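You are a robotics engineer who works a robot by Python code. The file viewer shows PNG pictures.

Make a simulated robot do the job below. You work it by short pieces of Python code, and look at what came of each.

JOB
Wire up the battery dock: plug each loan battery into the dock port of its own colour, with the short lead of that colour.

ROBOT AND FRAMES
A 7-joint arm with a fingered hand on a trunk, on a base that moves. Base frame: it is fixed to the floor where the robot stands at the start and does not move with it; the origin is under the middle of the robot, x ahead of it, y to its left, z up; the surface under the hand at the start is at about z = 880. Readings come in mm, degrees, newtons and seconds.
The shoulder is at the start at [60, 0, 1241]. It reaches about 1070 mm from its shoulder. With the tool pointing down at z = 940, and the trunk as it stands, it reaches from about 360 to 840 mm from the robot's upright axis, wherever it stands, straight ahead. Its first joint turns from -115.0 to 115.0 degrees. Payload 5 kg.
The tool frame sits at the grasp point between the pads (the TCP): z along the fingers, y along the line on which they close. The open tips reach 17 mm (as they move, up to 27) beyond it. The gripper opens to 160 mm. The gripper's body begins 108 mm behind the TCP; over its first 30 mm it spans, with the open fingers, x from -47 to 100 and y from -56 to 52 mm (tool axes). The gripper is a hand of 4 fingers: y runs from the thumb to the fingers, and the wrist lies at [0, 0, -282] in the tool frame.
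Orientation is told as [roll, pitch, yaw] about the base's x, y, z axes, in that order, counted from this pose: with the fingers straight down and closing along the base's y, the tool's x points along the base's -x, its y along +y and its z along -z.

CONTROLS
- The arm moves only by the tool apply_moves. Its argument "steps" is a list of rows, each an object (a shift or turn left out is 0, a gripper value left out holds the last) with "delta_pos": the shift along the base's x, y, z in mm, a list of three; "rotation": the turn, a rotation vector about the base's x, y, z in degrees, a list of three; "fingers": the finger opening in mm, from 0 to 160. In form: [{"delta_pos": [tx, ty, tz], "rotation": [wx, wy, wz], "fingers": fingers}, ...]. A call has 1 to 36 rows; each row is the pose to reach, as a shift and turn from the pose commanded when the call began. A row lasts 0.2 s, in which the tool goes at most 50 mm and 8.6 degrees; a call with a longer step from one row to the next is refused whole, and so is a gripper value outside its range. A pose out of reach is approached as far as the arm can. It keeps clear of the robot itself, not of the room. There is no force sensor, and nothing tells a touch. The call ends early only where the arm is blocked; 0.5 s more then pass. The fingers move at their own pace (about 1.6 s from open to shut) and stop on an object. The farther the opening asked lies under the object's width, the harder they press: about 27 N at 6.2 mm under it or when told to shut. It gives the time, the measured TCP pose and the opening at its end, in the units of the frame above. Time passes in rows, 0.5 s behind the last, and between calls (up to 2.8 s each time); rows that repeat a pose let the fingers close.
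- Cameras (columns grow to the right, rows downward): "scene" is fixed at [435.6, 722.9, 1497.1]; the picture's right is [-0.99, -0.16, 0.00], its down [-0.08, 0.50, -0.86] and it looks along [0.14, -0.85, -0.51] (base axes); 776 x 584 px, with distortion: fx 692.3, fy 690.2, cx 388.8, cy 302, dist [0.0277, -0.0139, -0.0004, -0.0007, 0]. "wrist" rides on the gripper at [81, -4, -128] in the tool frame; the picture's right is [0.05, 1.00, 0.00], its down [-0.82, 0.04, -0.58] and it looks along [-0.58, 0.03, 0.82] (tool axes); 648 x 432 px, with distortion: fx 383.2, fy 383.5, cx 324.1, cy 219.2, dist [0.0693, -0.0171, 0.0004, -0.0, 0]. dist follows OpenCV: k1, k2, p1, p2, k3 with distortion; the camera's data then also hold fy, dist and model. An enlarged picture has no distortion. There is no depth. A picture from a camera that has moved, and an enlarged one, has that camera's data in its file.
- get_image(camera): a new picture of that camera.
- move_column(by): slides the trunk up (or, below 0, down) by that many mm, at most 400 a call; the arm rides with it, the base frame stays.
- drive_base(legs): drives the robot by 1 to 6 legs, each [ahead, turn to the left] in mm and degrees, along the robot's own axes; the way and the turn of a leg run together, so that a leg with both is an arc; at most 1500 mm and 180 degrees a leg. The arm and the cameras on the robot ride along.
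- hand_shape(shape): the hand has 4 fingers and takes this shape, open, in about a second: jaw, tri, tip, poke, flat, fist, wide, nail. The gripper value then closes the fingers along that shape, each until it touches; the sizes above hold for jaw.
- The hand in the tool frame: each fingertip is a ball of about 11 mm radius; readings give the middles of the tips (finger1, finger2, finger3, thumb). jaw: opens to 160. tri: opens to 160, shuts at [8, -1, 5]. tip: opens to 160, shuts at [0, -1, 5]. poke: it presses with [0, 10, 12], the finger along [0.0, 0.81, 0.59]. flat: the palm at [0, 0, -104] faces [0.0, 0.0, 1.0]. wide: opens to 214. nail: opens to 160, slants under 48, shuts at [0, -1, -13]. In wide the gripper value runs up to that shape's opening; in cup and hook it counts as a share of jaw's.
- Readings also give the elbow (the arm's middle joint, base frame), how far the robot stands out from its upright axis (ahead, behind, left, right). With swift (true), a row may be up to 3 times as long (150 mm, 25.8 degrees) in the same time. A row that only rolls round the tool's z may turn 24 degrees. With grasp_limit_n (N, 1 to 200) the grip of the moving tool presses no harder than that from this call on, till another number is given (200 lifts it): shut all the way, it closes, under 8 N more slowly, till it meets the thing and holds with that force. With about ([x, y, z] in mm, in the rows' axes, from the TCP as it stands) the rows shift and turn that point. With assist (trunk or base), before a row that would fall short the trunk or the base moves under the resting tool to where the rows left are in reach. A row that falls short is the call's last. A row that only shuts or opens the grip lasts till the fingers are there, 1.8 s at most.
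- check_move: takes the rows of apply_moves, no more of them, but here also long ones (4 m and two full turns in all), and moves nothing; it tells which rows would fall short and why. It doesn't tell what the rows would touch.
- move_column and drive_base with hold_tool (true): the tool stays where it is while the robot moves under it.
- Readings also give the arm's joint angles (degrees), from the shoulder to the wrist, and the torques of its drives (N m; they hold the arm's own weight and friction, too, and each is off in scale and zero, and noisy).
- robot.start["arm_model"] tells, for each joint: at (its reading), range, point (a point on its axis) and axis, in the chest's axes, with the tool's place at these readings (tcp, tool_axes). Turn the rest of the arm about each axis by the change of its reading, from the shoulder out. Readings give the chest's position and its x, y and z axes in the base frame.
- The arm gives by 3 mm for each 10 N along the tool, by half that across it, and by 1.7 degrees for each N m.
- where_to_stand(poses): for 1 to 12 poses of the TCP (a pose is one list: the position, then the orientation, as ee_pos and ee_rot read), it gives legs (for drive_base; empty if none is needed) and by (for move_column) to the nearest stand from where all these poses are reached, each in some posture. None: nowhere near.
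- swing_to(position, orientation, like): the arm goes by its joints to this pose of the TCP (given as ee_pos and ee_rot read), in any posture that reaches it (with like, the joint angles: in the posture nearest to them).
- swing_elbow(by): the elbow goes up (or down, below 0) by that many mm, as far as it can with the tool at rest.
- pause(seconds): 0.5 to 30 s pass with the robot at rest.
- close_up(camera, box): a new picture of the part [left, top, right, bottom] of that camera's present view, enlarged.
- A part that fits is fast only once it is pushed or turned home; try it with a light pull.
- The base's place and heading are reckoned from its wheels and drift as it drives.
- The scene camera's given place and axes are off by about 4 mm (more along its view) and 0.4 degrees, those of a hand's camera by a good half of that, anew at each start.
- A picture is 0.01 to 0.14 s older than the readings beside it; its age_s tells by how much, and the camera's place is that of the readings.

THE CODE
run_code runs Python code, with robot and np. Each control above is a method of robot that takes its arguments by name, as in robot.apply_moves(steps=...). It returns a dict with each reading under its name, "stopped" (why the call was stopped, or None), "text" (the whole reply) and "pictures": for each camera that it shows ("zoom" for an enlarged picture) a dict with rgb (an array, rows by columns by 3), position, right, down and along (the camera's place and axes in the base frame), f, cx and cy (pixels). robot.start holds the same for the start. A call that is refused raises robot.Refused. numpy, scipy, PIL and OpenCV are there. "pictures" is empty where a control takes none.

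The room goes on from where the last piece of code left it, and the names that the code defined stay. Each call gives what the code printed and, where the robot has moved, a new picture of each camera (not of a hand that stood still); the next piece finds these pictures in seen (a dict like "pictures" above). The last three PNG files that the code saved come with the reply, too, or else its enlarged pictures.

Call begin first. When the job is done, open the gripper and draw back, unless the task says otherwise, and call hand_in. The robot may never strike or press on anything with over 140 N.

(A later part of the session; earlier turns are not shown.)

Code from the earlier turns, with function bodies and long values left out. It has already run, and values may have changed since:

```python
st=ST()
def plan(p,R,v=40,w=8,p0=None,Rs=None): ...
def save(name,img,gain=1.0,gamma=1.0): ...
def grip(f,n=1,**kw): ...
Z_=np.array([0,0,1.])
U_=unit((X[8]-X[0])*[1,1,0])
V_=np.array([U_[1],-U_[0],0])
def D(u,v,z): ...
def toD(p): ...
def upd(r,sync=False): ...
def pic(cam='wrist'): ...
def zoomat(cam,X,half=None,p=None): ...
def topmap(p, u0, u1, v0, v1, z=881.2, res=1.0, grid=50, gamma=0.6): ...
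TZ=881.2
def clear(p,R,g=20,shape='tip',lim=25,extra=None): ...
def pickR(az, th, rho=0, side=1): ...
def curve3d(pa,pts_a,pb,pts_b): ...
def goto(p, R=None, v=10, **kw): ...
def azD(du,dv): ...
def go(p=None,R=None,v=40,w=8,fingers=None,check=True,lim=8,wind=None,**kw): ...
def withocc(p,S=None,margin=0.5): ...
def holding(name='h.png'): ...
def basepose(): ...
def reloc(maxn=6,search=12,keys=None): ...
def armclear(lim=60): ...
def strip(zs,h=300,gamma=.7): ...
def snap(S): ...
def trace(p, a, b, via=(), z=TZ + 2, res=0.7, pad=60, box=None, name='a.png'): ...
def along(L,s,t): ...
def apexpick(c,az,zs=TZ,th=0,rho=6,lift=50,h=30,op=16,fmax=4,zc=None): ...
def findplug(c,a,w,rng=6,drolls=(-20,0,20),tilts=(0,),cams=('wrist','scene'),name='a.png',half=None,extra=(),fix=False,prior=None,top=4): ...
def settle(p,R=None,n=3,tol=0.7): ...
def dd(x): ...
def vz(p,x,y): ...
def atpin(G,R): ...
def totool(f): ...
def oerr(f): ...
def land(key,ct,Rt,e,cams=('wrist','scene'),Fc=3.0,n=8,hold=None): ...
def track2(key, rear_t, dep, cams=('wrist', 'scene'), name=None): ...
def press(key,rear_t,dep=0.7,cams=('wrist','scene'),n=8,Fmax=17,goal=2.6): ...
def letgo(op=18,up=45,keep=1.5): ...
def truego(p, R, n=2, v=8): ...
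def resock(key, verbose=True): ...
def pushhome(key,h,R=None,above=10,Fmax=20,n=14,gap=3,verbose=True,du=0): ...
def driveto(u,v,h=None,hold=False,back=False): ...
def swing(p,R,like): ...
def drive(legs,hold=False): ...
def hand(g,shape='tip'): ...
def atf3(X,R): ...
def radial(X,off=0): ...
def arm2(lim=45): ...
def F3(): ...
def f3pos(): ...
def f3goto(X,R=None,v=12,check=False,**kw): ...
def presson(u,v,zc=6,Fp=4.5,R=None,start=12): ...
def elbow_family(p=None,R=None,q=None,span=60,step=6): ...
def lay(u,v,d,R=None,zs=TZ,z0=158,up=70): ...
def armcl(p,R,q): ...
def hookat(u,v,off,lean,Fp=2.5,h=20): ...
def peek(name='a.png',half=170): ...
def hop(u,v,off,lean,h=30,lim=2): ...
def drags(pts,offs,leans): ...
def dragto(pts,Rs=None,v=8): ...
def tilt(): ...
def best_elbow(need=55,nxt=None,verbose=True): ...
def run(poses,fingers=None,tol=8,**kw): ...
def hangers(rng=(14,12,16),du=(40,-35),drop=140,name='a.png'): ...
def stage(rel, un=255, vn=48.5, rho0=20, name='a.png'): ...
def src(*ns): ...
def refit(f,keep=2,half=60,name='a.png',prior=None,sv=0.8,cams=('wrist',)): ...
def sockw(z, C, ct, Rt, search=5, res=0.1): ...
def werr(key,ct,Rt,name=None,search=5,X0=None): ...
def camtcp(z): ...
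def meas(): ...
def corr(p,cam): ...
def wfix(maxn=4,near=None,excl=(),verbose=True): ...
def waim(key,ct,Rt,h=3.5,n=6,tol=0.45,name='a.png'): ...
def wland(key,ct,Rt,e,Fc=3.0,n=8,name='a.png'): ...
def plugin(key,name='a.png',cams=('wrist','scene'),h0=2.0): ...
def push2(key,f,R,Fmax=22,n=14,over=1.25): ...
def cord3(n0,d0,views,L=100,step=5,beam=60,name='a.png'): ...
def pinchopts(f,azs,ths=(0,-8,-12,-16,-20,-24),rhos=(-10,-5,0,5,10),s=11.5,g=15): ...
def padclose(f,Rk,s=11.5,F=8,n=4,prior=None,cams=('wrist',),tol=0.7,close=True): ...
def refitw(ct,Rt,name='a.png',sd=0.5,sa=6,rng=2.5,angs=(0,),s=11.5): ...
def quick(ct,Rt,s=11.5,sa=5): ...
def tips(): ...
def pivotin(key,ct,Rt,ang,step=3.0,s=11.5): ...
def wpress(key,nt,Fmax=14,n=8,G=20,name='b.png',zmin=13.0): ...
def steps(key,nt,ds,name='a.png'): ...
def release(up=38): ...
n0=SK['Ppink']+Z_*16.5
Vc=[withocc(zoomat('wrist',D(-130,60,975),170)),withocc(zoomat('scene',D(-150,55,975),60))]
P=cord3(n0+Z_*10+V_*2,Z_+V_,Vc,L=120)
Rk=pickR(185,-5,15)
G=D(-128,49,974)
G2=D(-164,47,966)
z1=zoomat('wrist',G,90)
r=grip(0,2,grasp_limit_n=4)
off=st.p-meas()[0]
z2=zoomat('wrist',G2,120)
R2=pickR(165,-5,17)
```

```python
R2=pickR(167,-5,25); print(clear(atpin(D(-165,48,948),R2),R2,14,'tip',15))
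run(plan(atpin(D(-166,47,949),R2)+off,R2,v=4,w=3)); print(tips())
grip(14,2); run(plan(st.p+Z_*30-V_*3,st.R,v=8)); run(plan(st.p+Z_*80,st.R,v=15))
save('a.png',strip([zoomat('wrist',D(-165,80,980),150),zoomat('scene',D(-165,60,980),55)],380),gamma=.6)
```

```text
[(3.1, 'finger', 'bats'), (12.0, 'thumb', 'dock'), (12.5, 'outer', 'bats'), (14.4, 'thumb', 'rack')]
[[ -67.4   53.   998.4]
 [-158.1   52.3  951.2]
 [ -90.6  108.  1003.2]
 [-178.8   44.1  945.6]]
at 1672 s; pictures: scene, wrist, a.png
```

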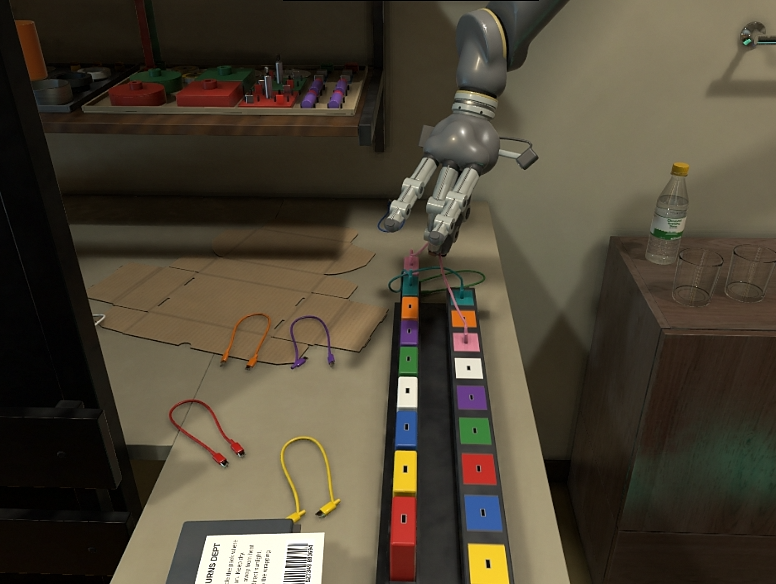

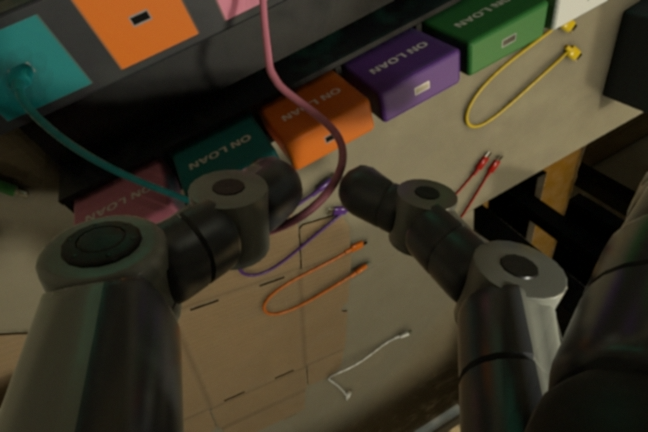

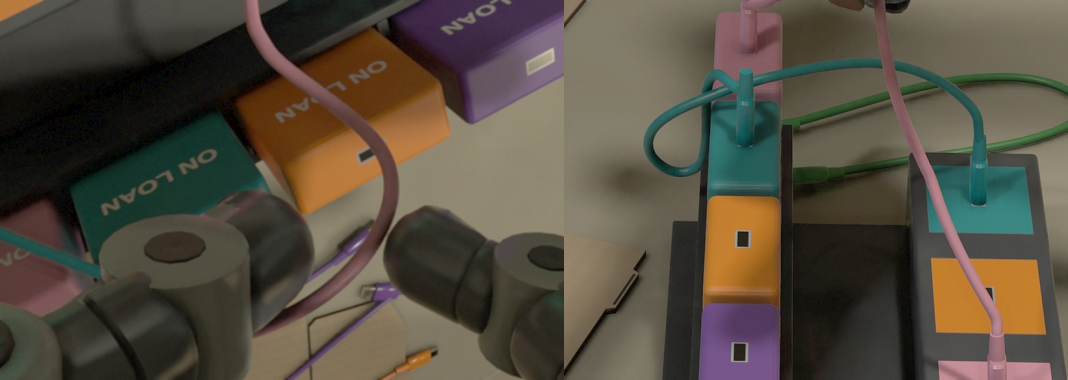

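```python
print(toD(meas()[0]))
run(plan(atpin(D(-168,50,1025),R2)+off,R2,v=8))
R3=pickR(175,0,0); run(plan(atpin(D(-170,55,1022),R3)+off,R3,v=8,w=4))
save('a.png',strip([pic('wrist'),zoomat('scene',D(-165,60,990),55)],380),gamma=.6)
```

```text
[-167.47   44.56 1065.2 ]
at 1675 s; pictures: scene, wrist, a.png
```

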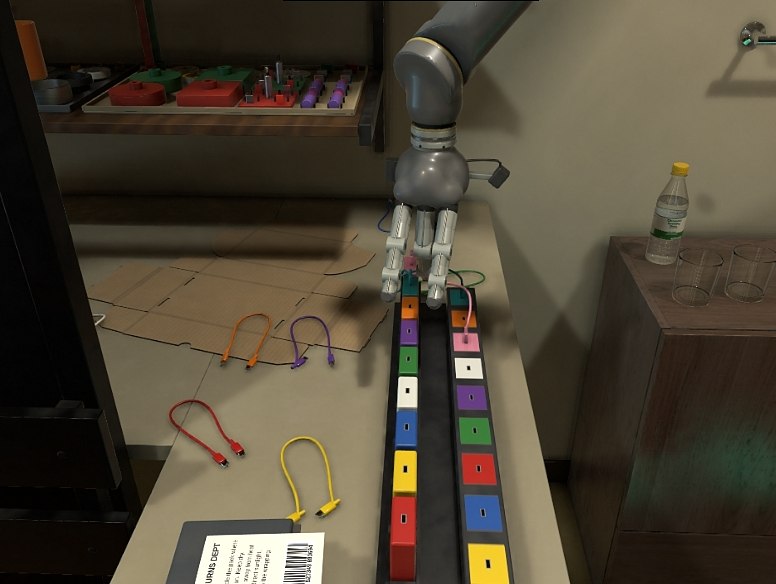

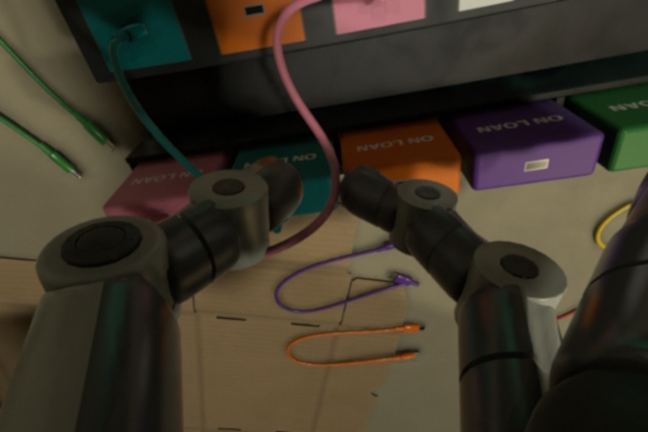

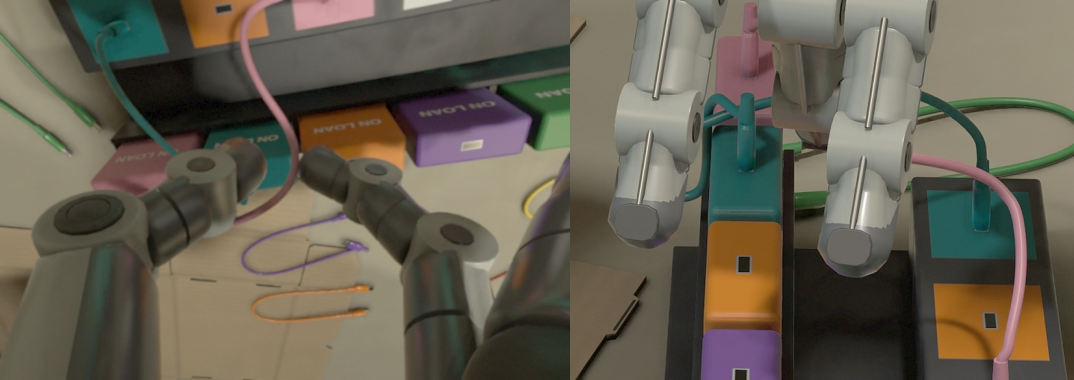

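```python
grip(50,2); z1=pic('wrist'); run(plan(st.p+Z_*25,st.R,v=6)); z2=pic('wrist')
save('a.png',strip([z1,z2],330),gamma=.6)
```

```text
at 1678 s; pictures: scene, wrist, a.png
```

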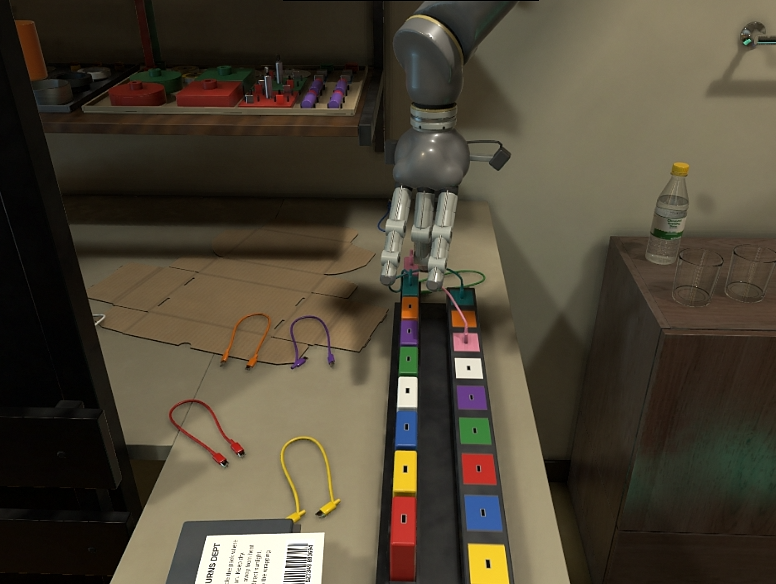

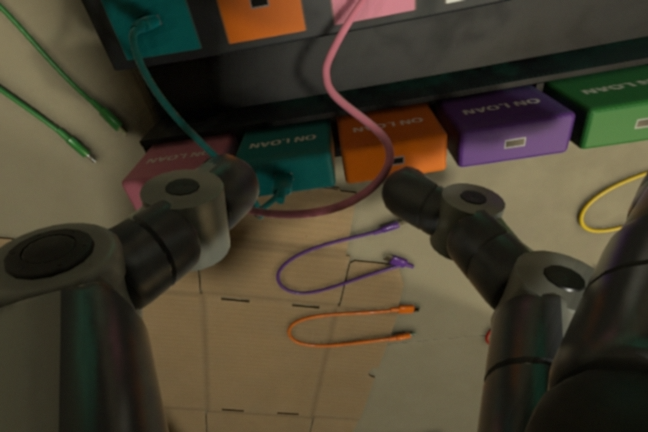

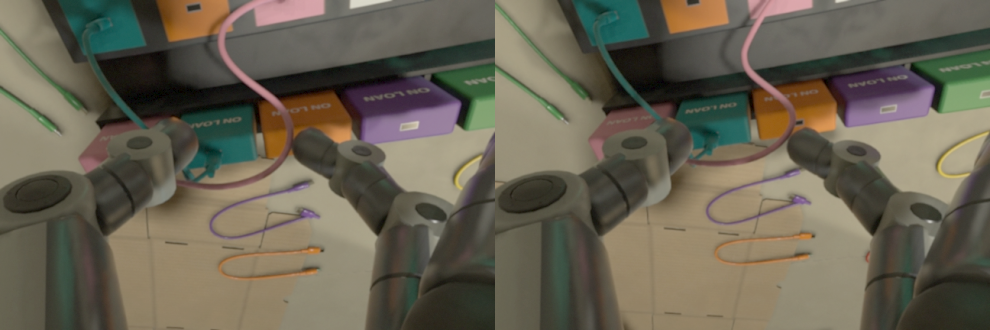

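```python
print(tips())
run(plan(st.p-U_*45-V_*25,st.R,v=8)); z1=pic('wrist'); s1=zoomat('scene',D(-190,40,1000),60)
run(plan(st.p-U_*25-V_*35,st.R,v=8)); z2=pic('wrist'); print(tips())
save('a.png',strip([z1,s1],330),gamma=.6)
```

```text
[[ -44.1   53.3 1066. ]
 [-135.5   63.7 1047.4]
 [ -53.8  112.  1067.6]
 [-207.5   48.3 1049.6]]
[[-116.1   -7.6 1064.7]
 [-207.5    2.9 1046.1]
 [-125.8   51.1 1066.4]
 [-279.5  -12.4 1048.2]]
at 1681 s; pictures: scene, wrist, a.png
```

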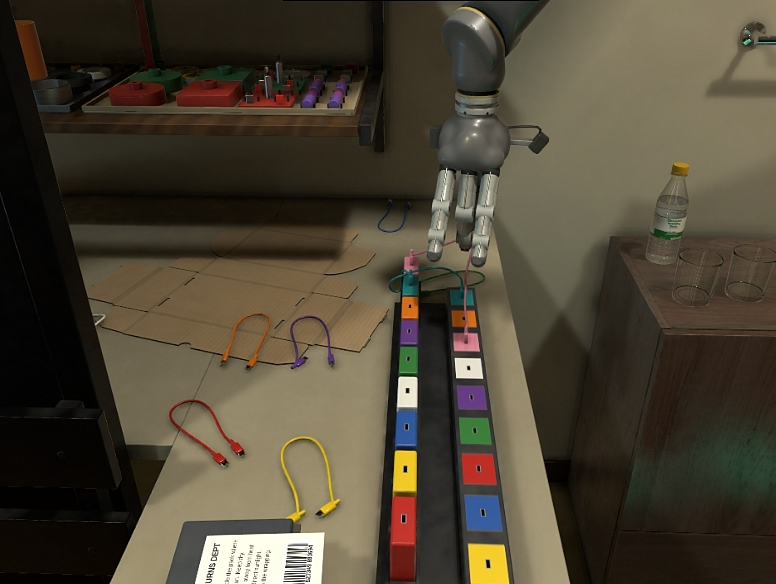

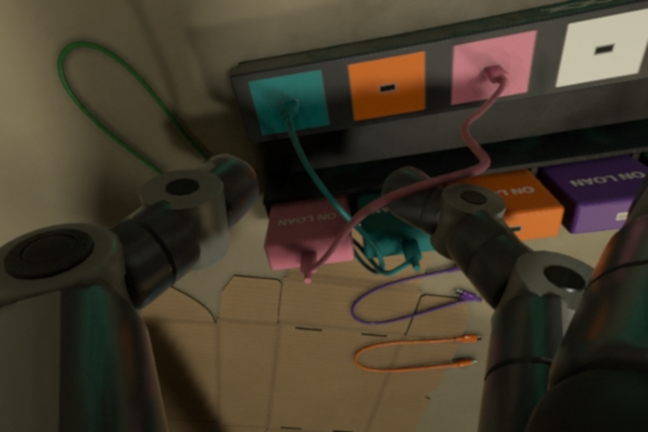

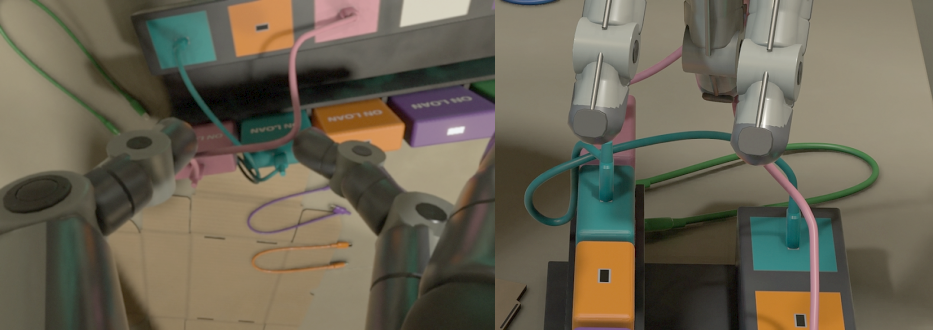

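```python
run(plan(st.p-V_*28-Z_*14-U_*5,st.R,v=8)); z1=pic('wrist'); s1=zoomat('scene',D(-190,20,990),60)
run(plan(st.p+V_*25+Z_*20,st.R,v=8)); run(plan(st.p+Z_*60,st.R,v=12))
save('a.png',strip([z1,s1],330),gamma=.6)
```

```text
at 1686 s; pictures: scene, wrist, a.png
```

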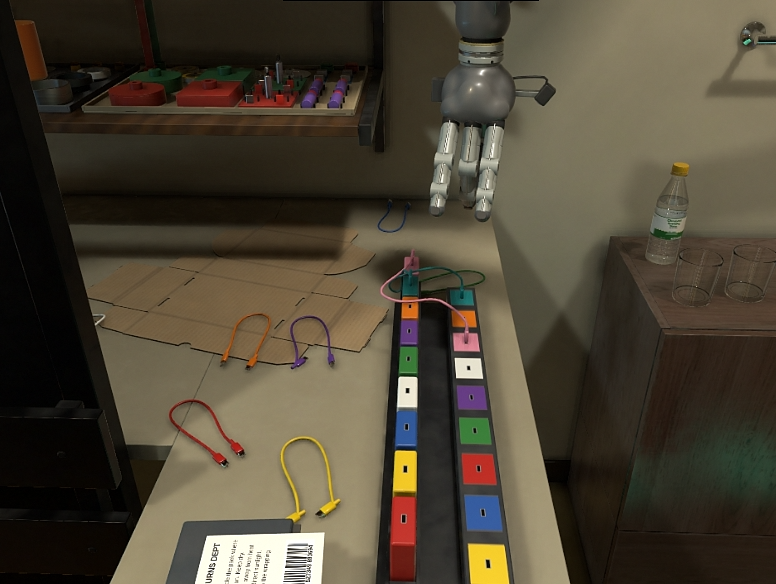

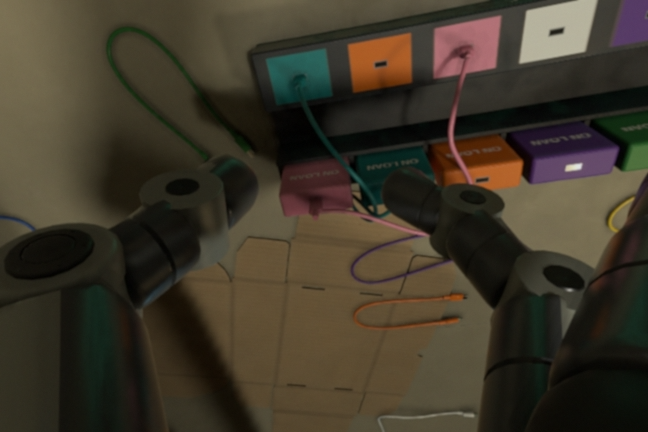

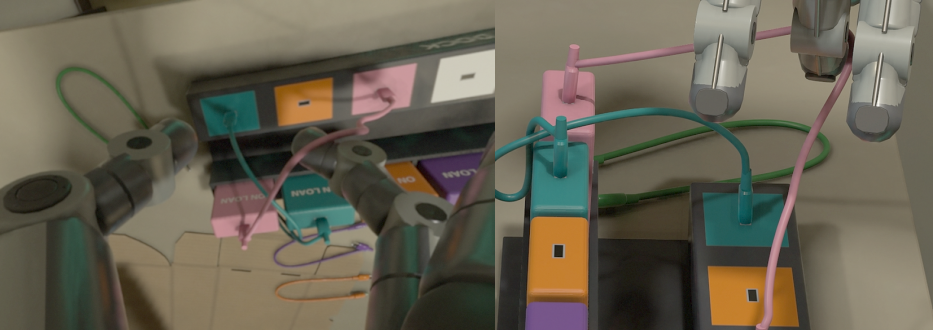

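```python
go(D(-165,20,1110),pickR(187,0,0),v=20,fingers=90)
Vc=[withocc(zoomat('wrist',D(-175,75,985),170)),withocc(zoomat('scene',D(-180,65,985),60))]
P=cord3(n0+Z_*10+V_*2,Z_+V_,Vc,L=250,beam=100); print(np.array([toD(x) for x in P])[::3].round(1))
```

```text
[[-132.     2.   947.7]
 [-125.2    2.8  960.9]
 [-118.     7.5  973.2]
 [-112.    15.4  984.3]
 [-105.7   24.1  994.8]
 [ -98.1   32.1 1004.9]
 [ -89.4   39.8 1014.4]
 [ -80.    47.6 1023.1]
 [ -69.2   55.2 1030. ]
 [ -57.8   62.9 1036.1]
 [ -46.2   70.7 1041.5]
 [ -34.8   78.9 1046.9]
 [ -23.7   87.2 1052.5]
 [ -12.6   94.4 1059.4]
 [  -1.3  100.5 1067.3]
 [  10.2  105.4 1075.5]
 [  22.   108.9 1084.1]]
at 1687 s; pictures: scene, wrist, a.png
```

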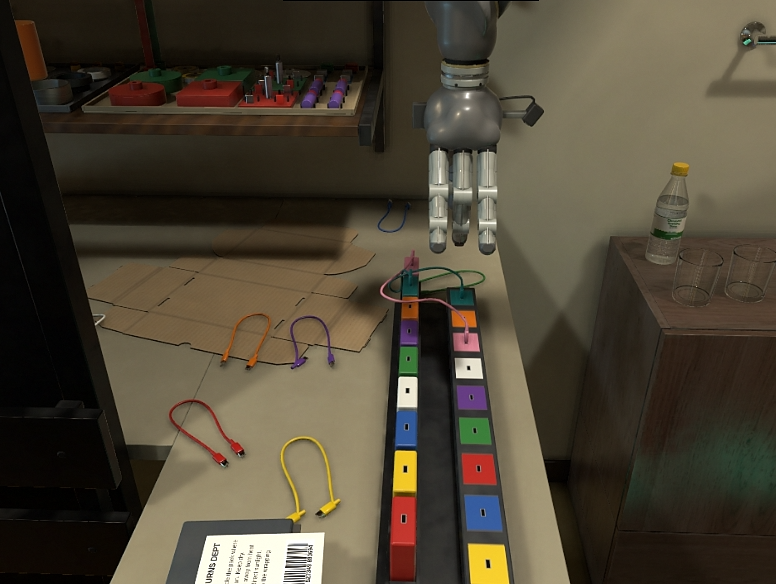

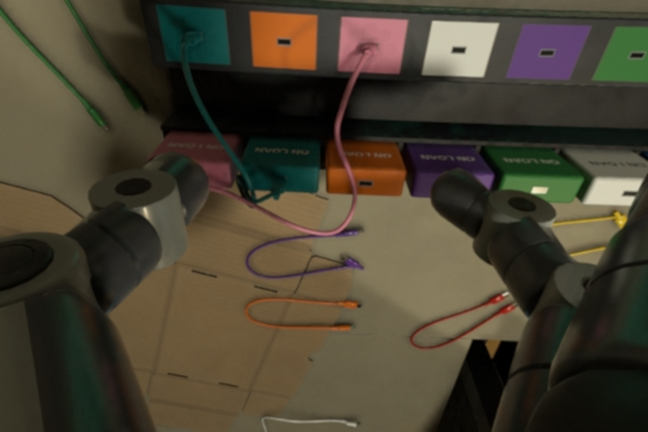

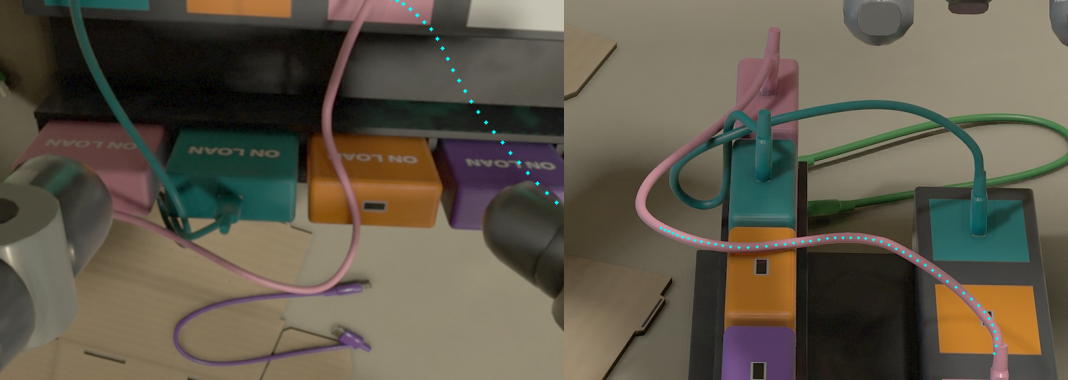

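```python
ka=Vc[0]['rgb'].shape[0]/380; kb=Vc[1]['rgb'].shape[0]/380; x0=int(Vc[0]['rgb'].shape[1]/ka)
A=np.array([(345,40),(328,110),(337,165),(355,215),(350,268),(320,290),(260,278),(200,250)])*ka
B=(np.array([(990,330),(960,283),(915,255),(870,239),(830,238),(790,243),(730,246),(690,241),(660,228),(642,208),(645,188),(665,165),(720,120),(765,70)])-[x0,0])*kb
C3=curve3d(Vc[0],A,Vc[1],B); print(np.array([toD(x) for x in C3]).round(1))
```

```text
[[-151.3   15.4  965.2]
 [-156.9   41.4  976.5]
 [-151.5   64.1  981.1]
 [-141.7   86.9  984.2]
 [-141.9  114.   987.5]
 [-157.3  101.2 1022.6]
 [-183.8  117.2  993.9]
 [-211.   103.3  993.3]]
at 1687 s; pictures: none, as the robot has not moved
```

```python
Rk=pickR(168,0,6)
print(clear(atpin(D(-176,122,955),Rk),Rk,3,'tip',15))
go(atpin(D(-143,116,1030),Rk),Rk,v=20,fingers=3); grip(3,2,grasp_limit_n=10); settle(atpin(D(-142,116,1001),Rk),n=2); off=st.p-meas()[0]
ims=[]
def via(u,v,z,R=None,vv=6):
    R=st.R if R is None else R; run(plan(atpin(D(u,v,z),R)+off,R,v=vv,w=4),tol=12)
for q in [(-142,116,990),(-157,116,988),(-171,116,986)]:
    via(*q); ims.append(zoomat('wrist',meas()[0],150))
save('a.png',strip(ims,260),gamma=.6)
```

```text
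[(-0.2, 'thumb', 'bats'), (10.2, 'thumb', 'plBteal')]
at 1697 s; pictures: scene, wrist, a.png
```

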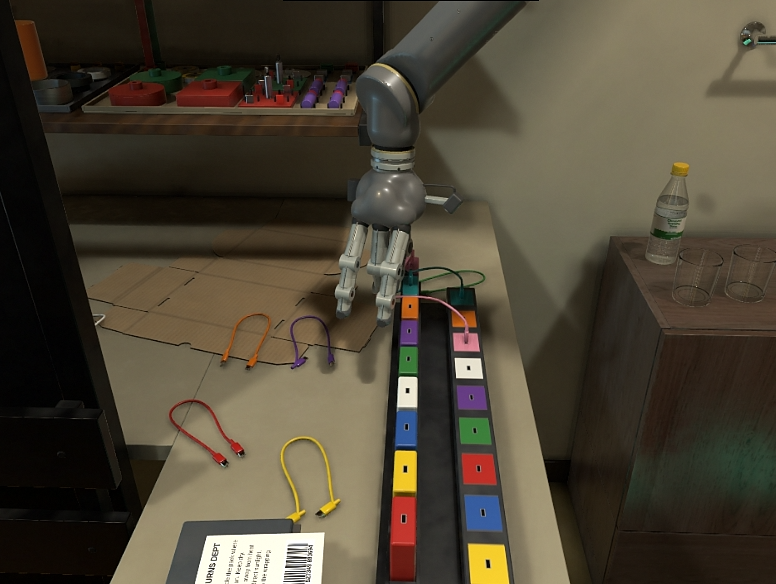

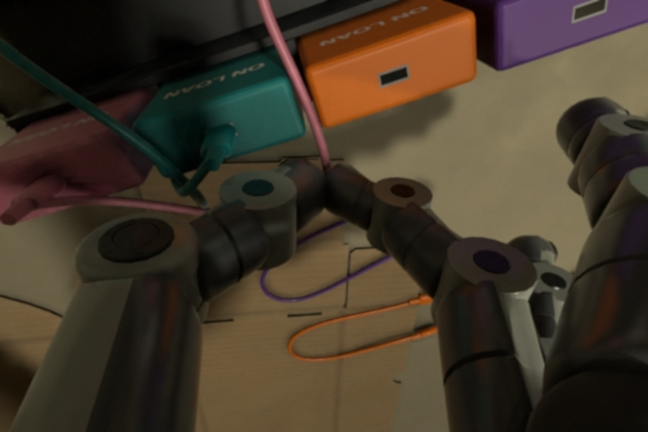

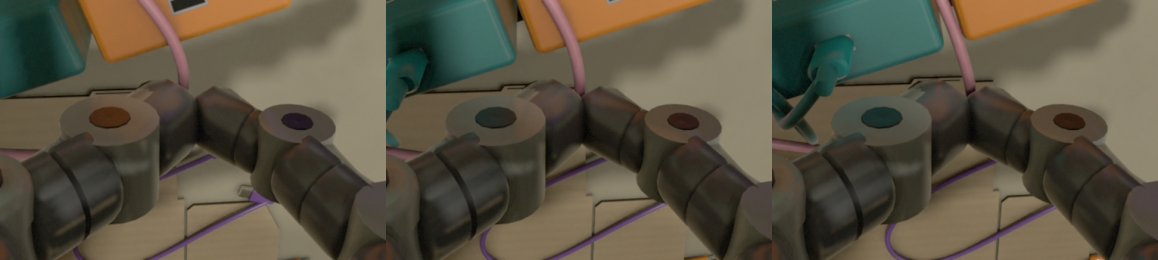

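```python
R2=pickR(174,0,6); print(clear(atpin(D(-172,126,945),R2),R2,3,'tip',15))
ims=[]
for q in [(-171,121,975),(-172,125,958),(-173,126,942)]:
    via(*q,R=R2); ims.append(zoomat('wrist',meas()[0],150))
via(-168,128,1000,vv=8); via(-165,120,1060,vv=12)
save('a.png',strip(ims,260),gamma=.6)
```

```text
[(4.3, 'thumb', 'bats'), (7.1, 'outer', 'bats'), (13.8, 'thumb', 'rack')]
at 1704 s; pictures: scene, wrist, a.png
```

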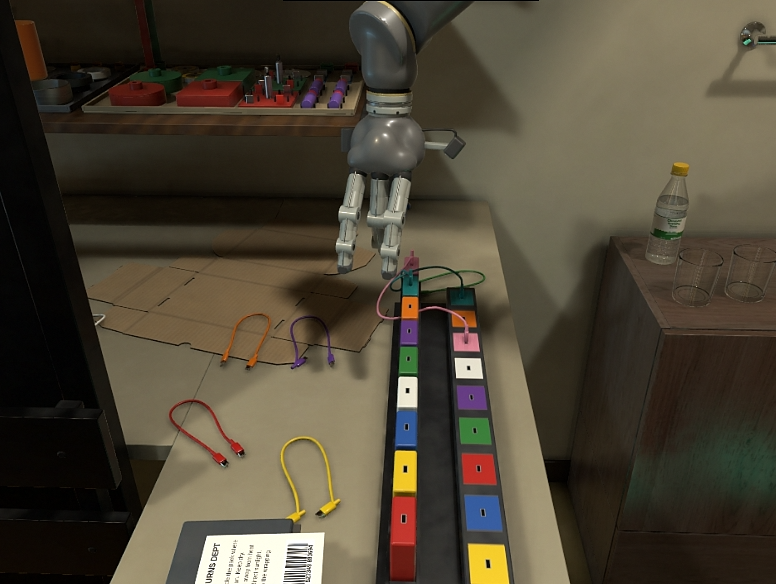

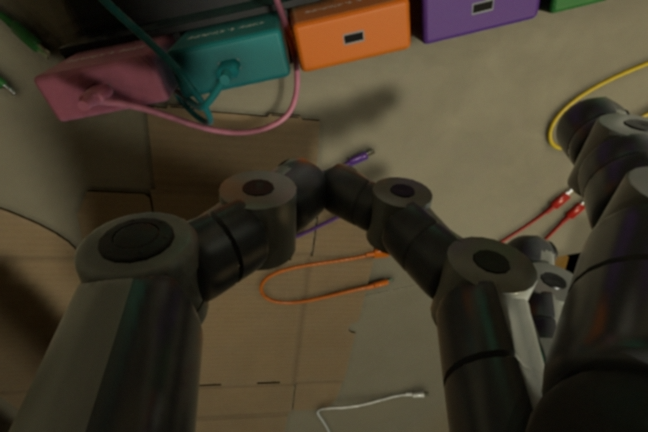

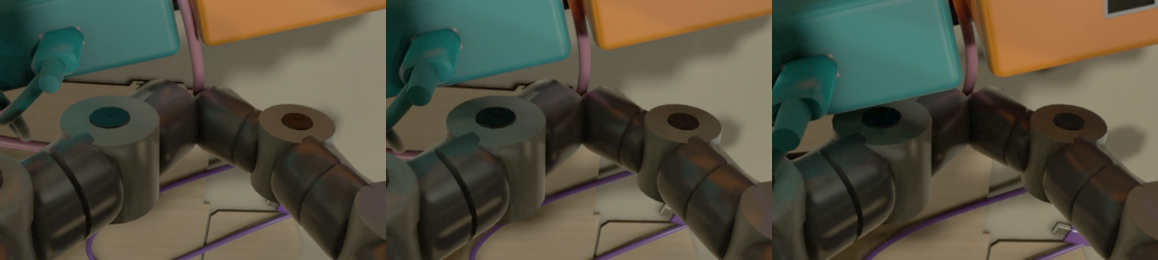

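```python
st.col='orange'
go(D(-120,60,1130),pickR(195,0,0),v=25,fingers=24)
upd(robot.hand_shape(shape='nail'))
print(basepose()); drive([[165,0]]); print(basepose(),toD(meas()[0]),toD(st.p),tilt())
go(D(-120,20,1130),pickR(195,0,0),v=25); reloc(); print(basepose())
go(D(-200,270,1030),pickR(195,0,5),v=25); armclear()
w=pic('wrist'); s=zoomat('scene',D(-190,320,883),70)
save('a.png',np.hstack([topmap(w,-300,-60,220,420,res=0.5),topmap(s,-300,-60,220,420,res=0.5)]))
```

```text
(array([  87.81, -538.28]), np.float64(-5.856195995755915))
drive None base (u,v),heading (array([  70.29, -370.55]), np.float64(-5.856195995755915)) tool [-139.95  223.38 1129.08] err [-3.54 -2.12 -1.2 ]
(array([  70.29, -370.55]), np.float64(-5.856195995755915)) [-139.95  223.38 1129.08] [-138.27  227.16 1130.27] (-0.0002, 0.0, 1338.1)
reloc ['Porange', 'Ppurple', 'Pgreen', 'Borange', 'Bpurple'] [-1.4   0.63  0.46  0.03 -0.01 -0.02] res 0.5 ok True
(array([  71.23, -371.9 ]), np.float64(-5.875998914818055))
clear [(50.1, 'thumb', 'shelf')] elbow [ -95.51  -17.57 1539.3 ]
at 1714 s; pictures: scene, wrist, a.png
```

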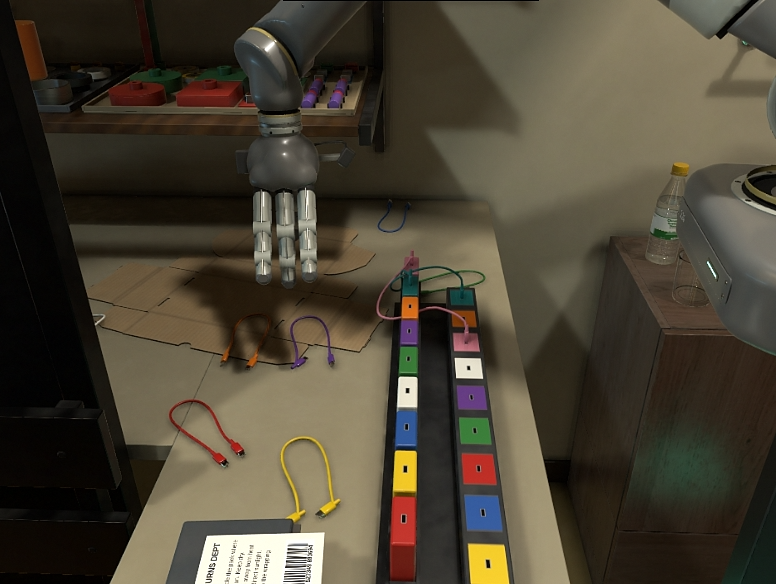

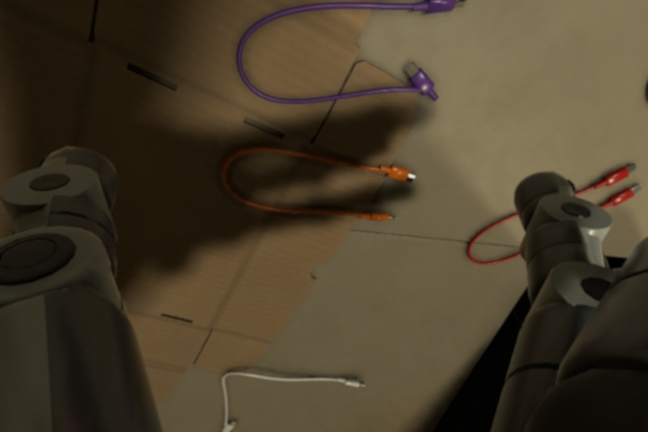

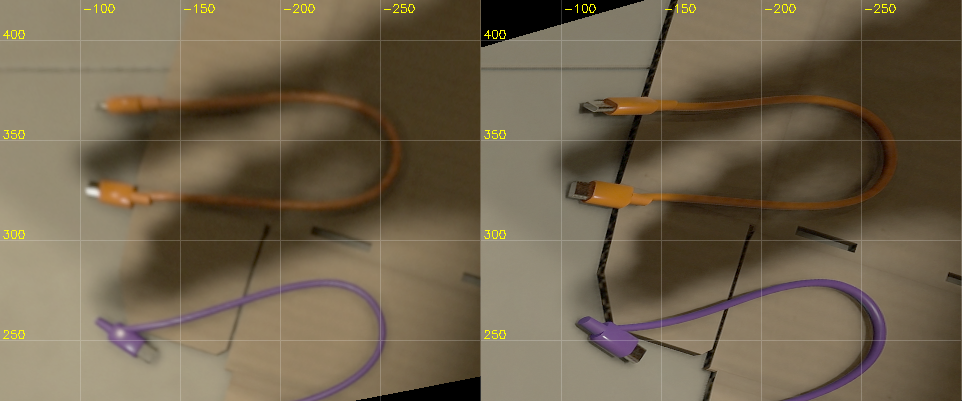

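```python
grip(22,2)
L,s_=trace(w,(-128,321),(-128,366),via=[(-256,341)],z=887,name='b.png'); c,d=along(L,s_,s_[-1]/2); print(s_[-1],c,d)
az=azD(*(d if d[1]<0 else -d)); print(az)
h=apexpick(c,az%360,zs=TZ+3.5,rho=6,lift=50,zc=887)
```

```text
263.99658407957236 [-253.55  343.64] [0.01 1.  ]
-172.354329806545
Traceback (most recent call last):
  File "code290", line 5, in <module>
    h=apexpick(c,az%360,zs=TZ+3.5,rho=6,lift=50,zc=887)
  File "code124", line 4, in apexpick
    go(C-R[:,2]*(h+25),R,v=30,w=7,fingers=op+6); go(C-R[:,2]*h,R,v=15,check=False); grip(op,1)
    ~~^^^^^^^^^^^^^^^^^^^^^^^^^^^^^^^^^^^^^^^^^
  File "code47", line 25, in go
    if wc: raise RuntimeError(f'path not clear: {wc}')
           ^^^^^^^^^^^^^^^^^^^^^^^^^^^^^^^^^^^^^^^^^^^
RuntimeError: path not clear: {('fore', 'shelf'): 17.4}
at 1717 s; pictures: scene, wrist, b.png
```

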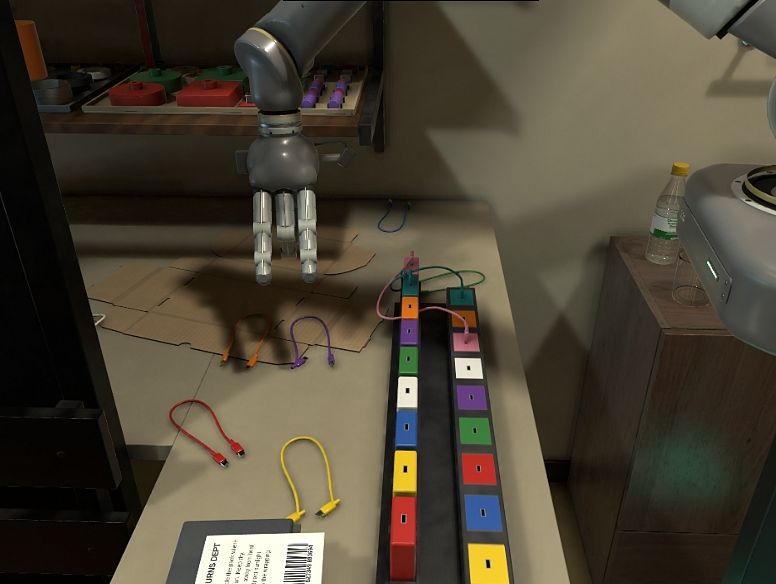

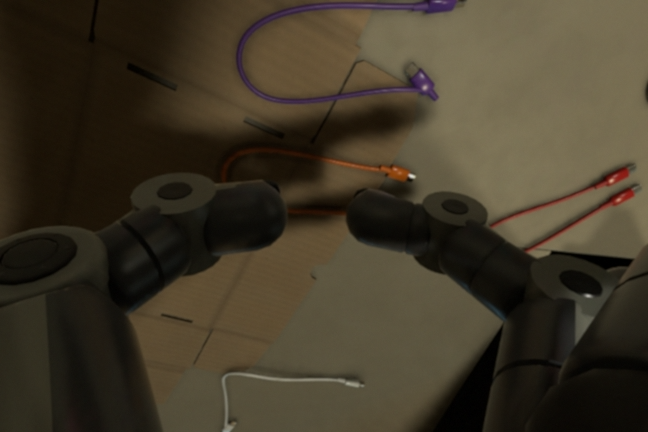

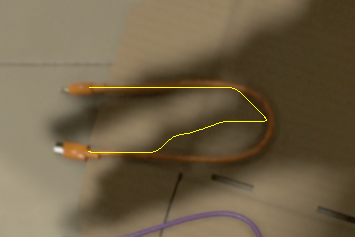

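```python
h=apexpick((-256.5,342),187,zs=TZ+3.5,rho=2,lift=40,zc=887); armclear()
```

```text
lateral [[1.4, 1.0], [0.4, 1.0], [-0.4, 1.0]]
touch True [ 0.72  0.66 -0.74]
0.0 [[29.3, 123.2, -12.4], [0.1, 7.3, -9.5], [-30.1, 124.3, -14.1], [-0.4, -12.0, -13.0]]
cord above tips 1.0
clear [(28.9, 'outer', 'table'), (31.1, 'outer', 'table2'), (41.6, 'thumb', 'table'), (42.3, 'finger', 'table'), (43.6, 'body', 'shelf')] elbow [-107.52   34.55 1388.8 ]
at 1726 s; pictures: scene, wrist, l.png, h.png
```

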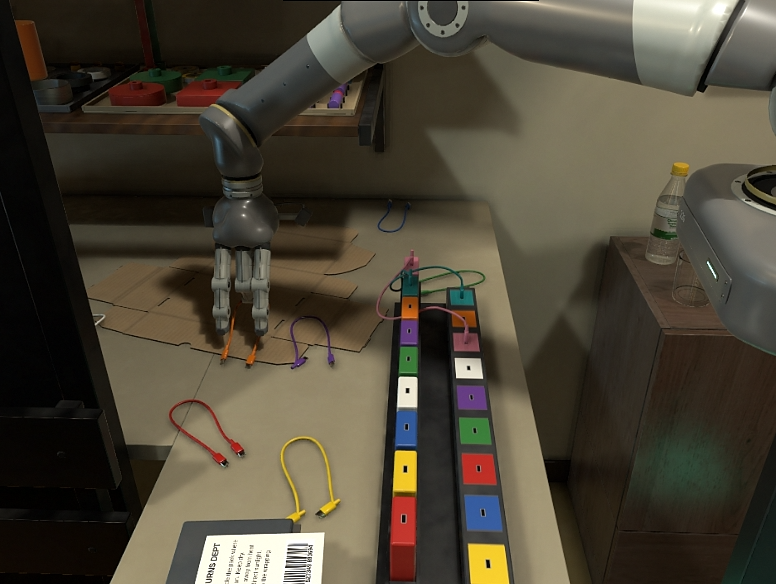

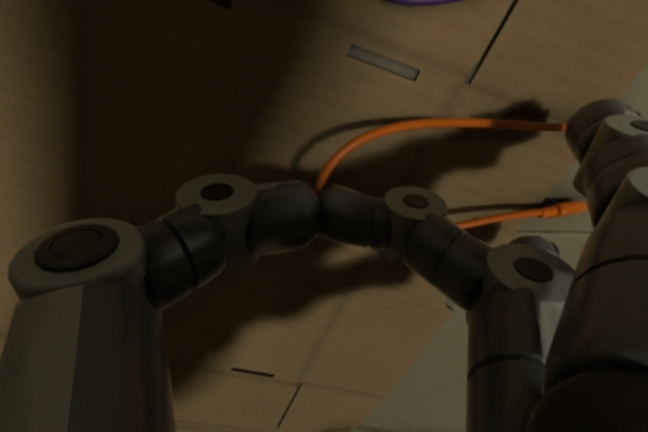

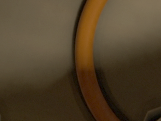

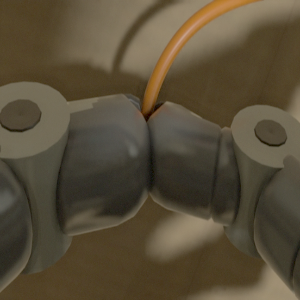

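```python
go(D(-200,340,1000),v=12); go(D(-140,325,1080),v=14); go(D(-80,290,1180),pickR(170,0,8),v=16,w=5); holding(None)
drive([[-165,0]]); print(basepose())
go(D(40,40,1180),pickR(130,0,15),v=18,w=5); reloc()
go(D(212,50,1180),pickR(97,0,20),v=18,w=5); go(D(212,52,1100),v=12); upd(robot.pause(seconds=2)); holding(None)
hs=hangers()
```

```text
cord above tips 1.0
drive None base (u,v),heading (array([  92.71, -539.32]), np.float64(-6.2759989148180555)) tool [ -66.43  118.29 1179.32] err [-3.3  -0.15 -1.44]
(array([  92.71, -539.32]), np.float64(-6.2759989148180555))
reloc ['Pwhite', 'Ppurple', 'Bwhite'] [ 2.24  0.48 -0.01  0.06  0.02  0.07] res 12.3 ok True
cord above tips 1.0
hanger rel [  27.12   -3.46 -132.33] w [ 1.   -0.09 -0.  ] score 0.49
hanger rel [ -31.09    5.2  -138.1 ] w [ 0.77  0.64 -0.08] score 0.35
at 1750 s; pictures: scene, wrist, a.png
```

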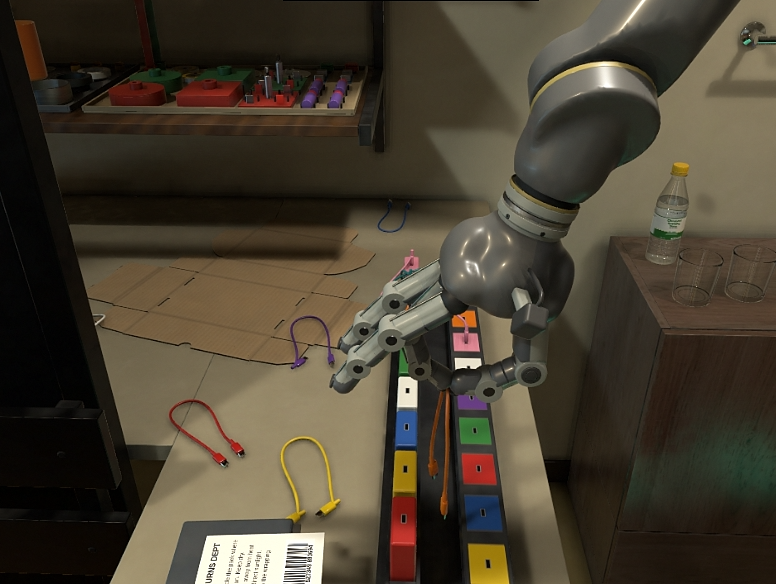

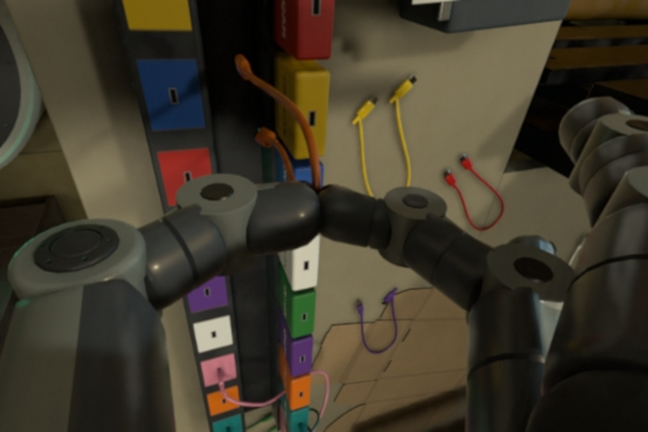

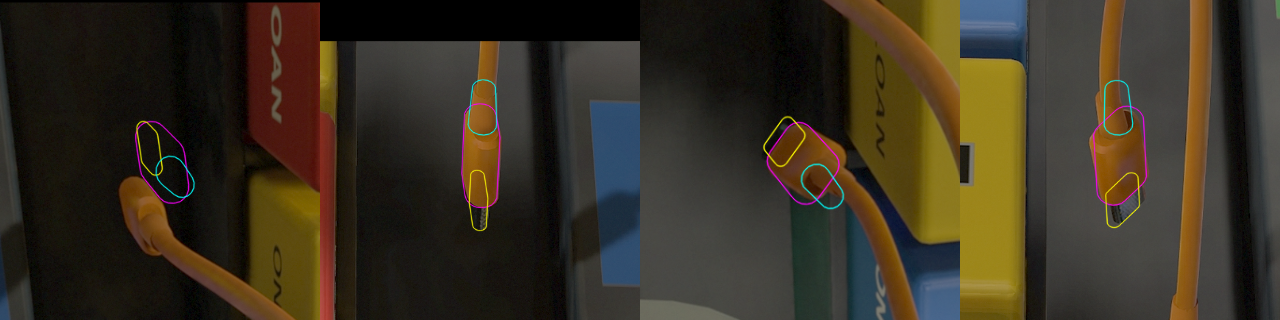

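```python
hs=hangers(du=(14,),drop=145,rng=(14,14,14))
```

```text
hanger rel [  16.85   -4.46 -142.93] w [ 1.  -0.1  0. ] score 0.63
at 1750 s; pictures: a.png
```

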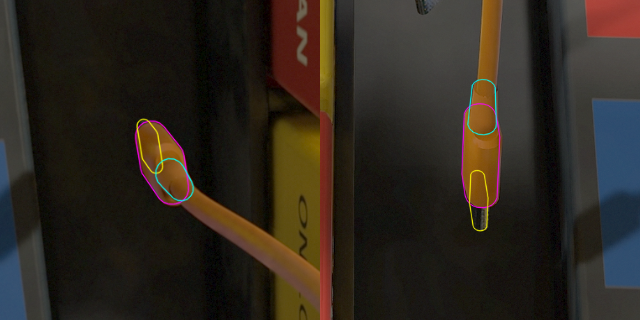

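```python
rel=toD(hs[0]['c'])-toD(meas()[0]); stage(rel,un=258,name='b.png')
reloc()
def findstaged(u=262,v=48,z=902,name='a.png',rng=(12,10,10)):
    f=findplug(D(u,v,z),-Z_,U_,rng=rng,drolls=(-60,-30,0,30,60,90),tilts=(0,),name=name,fix=True,top=6); st.keep=st.V[:2]; return f
fP=findstaged()
```

```text
reloc ['Pwhite', 'Ppurple', 'Pgreen', 'Pyellow', 'Byellow'] [-0.46 -0.53  0.59 -0.04 -0.02  0.05] res 0.4 ok True
plug c [252.31  47.83 896.17] a [ 0.02  0.   -1.  ] w [ 1.   -0.09  0.02] score 0.52 offs [ 0.15 -0.02  0.03]
at 1763 s; pictures: scene, wrist, b.png, a.png
```

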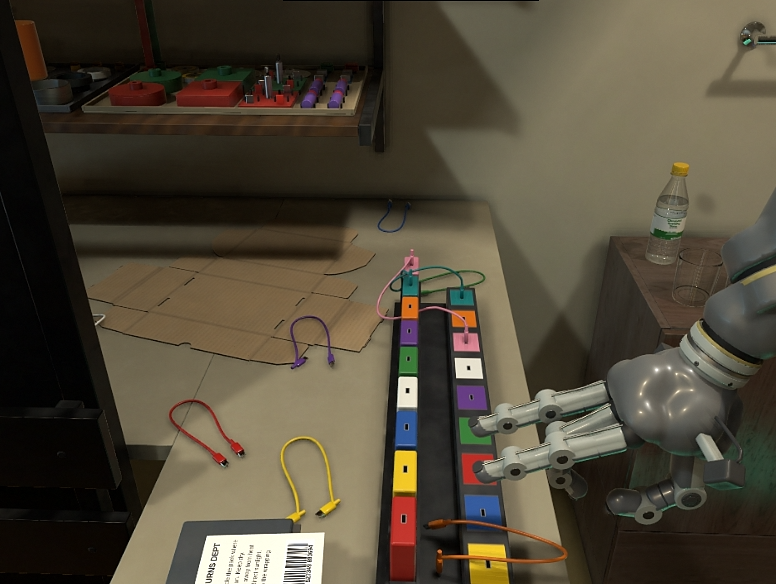

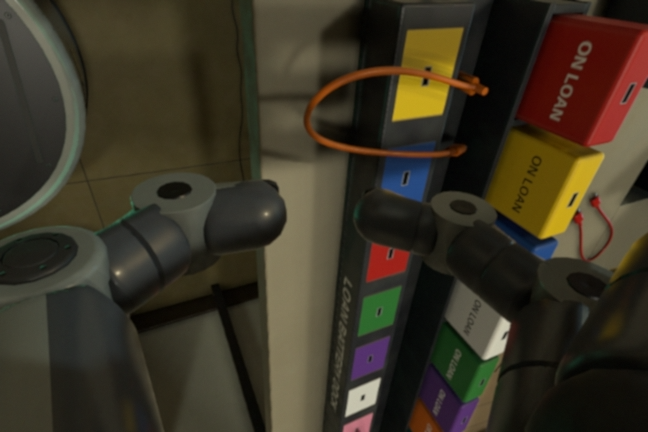

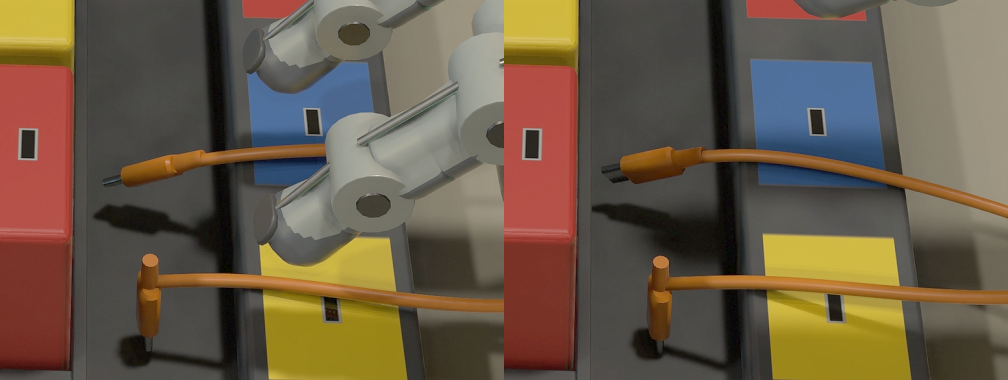

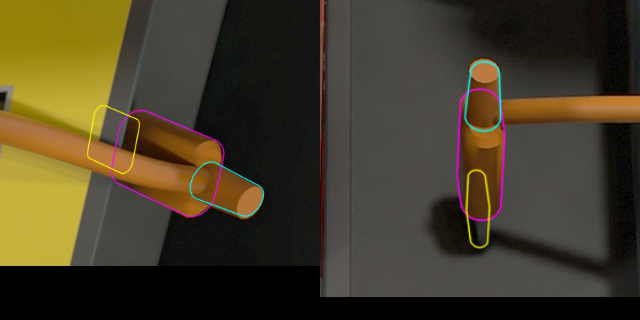

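```python
def troughpick(fP,az=None,th=-2,s=12,F=9):
    w=dd(fP['R'][:,0]); w*=np.sign(w[0]); yaw=np.degrees(np.arctan2(w[1],w[0]))
    az=az or float(np.clip(187-yaw,182,194)); Rk=pickR(az,th,0); G=fP['c']-s*fP['R'][:,2]; print('yaw %.0f az %.0f'%(yaw,az),clear(atpin(G,Rk),Rk,18,'tip',8))
    if st.last['shape']!='tip':
        go(D(242,-40,1060),v=20); upd(robot.hand_shape(shape='tip')); grip(18,1)
    go(D(250,30,1060),Rk,v=20,w=7,fingers=18)
    goto(atpin(G+Z_*75,Rk),Rk,v=20,lim=1); goto(atpin(G+Z_*30,Rk),Rk,v=12,check=False); f=refit(fP,prior=None,name=None)
    G=f['c']+f['offs'][0]-s*f['R'][:,2]; goto(atpin(G+Z_*8,Rk),Rk,v=8,check=False); f=refit(f,name=None)
    ct,Rt=padclose(f,Rk,s=s,F=F); z=zoomat('wrist',G,54)
    run(plan(st.p+Z_*20,st.R,v=6)); st.keep=None
    save('b.png',strip([st.zpre,z],330),gamma=.6)
    return refitw(ct,Rt,s=s,angs=(0,8))
ct,Rt=troughpick(fP)
```

```text
yaw -5 az 192 [(3.4, 'thumb', 'rack'), (3.5, 'finger', 'dock'), (4.5, 'thumb', 'bats')]
refit c [252.65  47.38 896.82] as seen now [252.07  46.81 897.08] a [ 0.03 -0.   -1.  ] w [ 1.   -0.09  0.03] score 0.51
refit c [252.65  47.43 896.82] as seen now [251.73  47.37 897.35] a [ 0.03 -0.   -1.  ] w [ 0.99 -0.1   0.03] score 0.53
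  pinch error (tool) [ 0.83 -0.52  8.63]
refit c [252.58  47.46 896.7 ] as seen now [251.44  47.04 896.94] a [ 0.03 -0.   -1.  ] w [ 0.99 -0.1   0.03] score 0.53
  pinch error (tool) [-0.41  0.22 -0.65]
gap 7.9 [[29.6, 104.9, 1.5], [0.0, 14.6, 5.9], [-29.9, 105.7, 1.5], [-1.2, -14.9, 2.6]]
in hand [-0.46  0.43 16.04] pinch [-0.87  0.18  4.05] theta 1.9 skew 1.2 w [ 0.02  1.   -0.02] score 0.41 7.9
at 1778 s; pictures: scene, wrist, b.png, a.png
```

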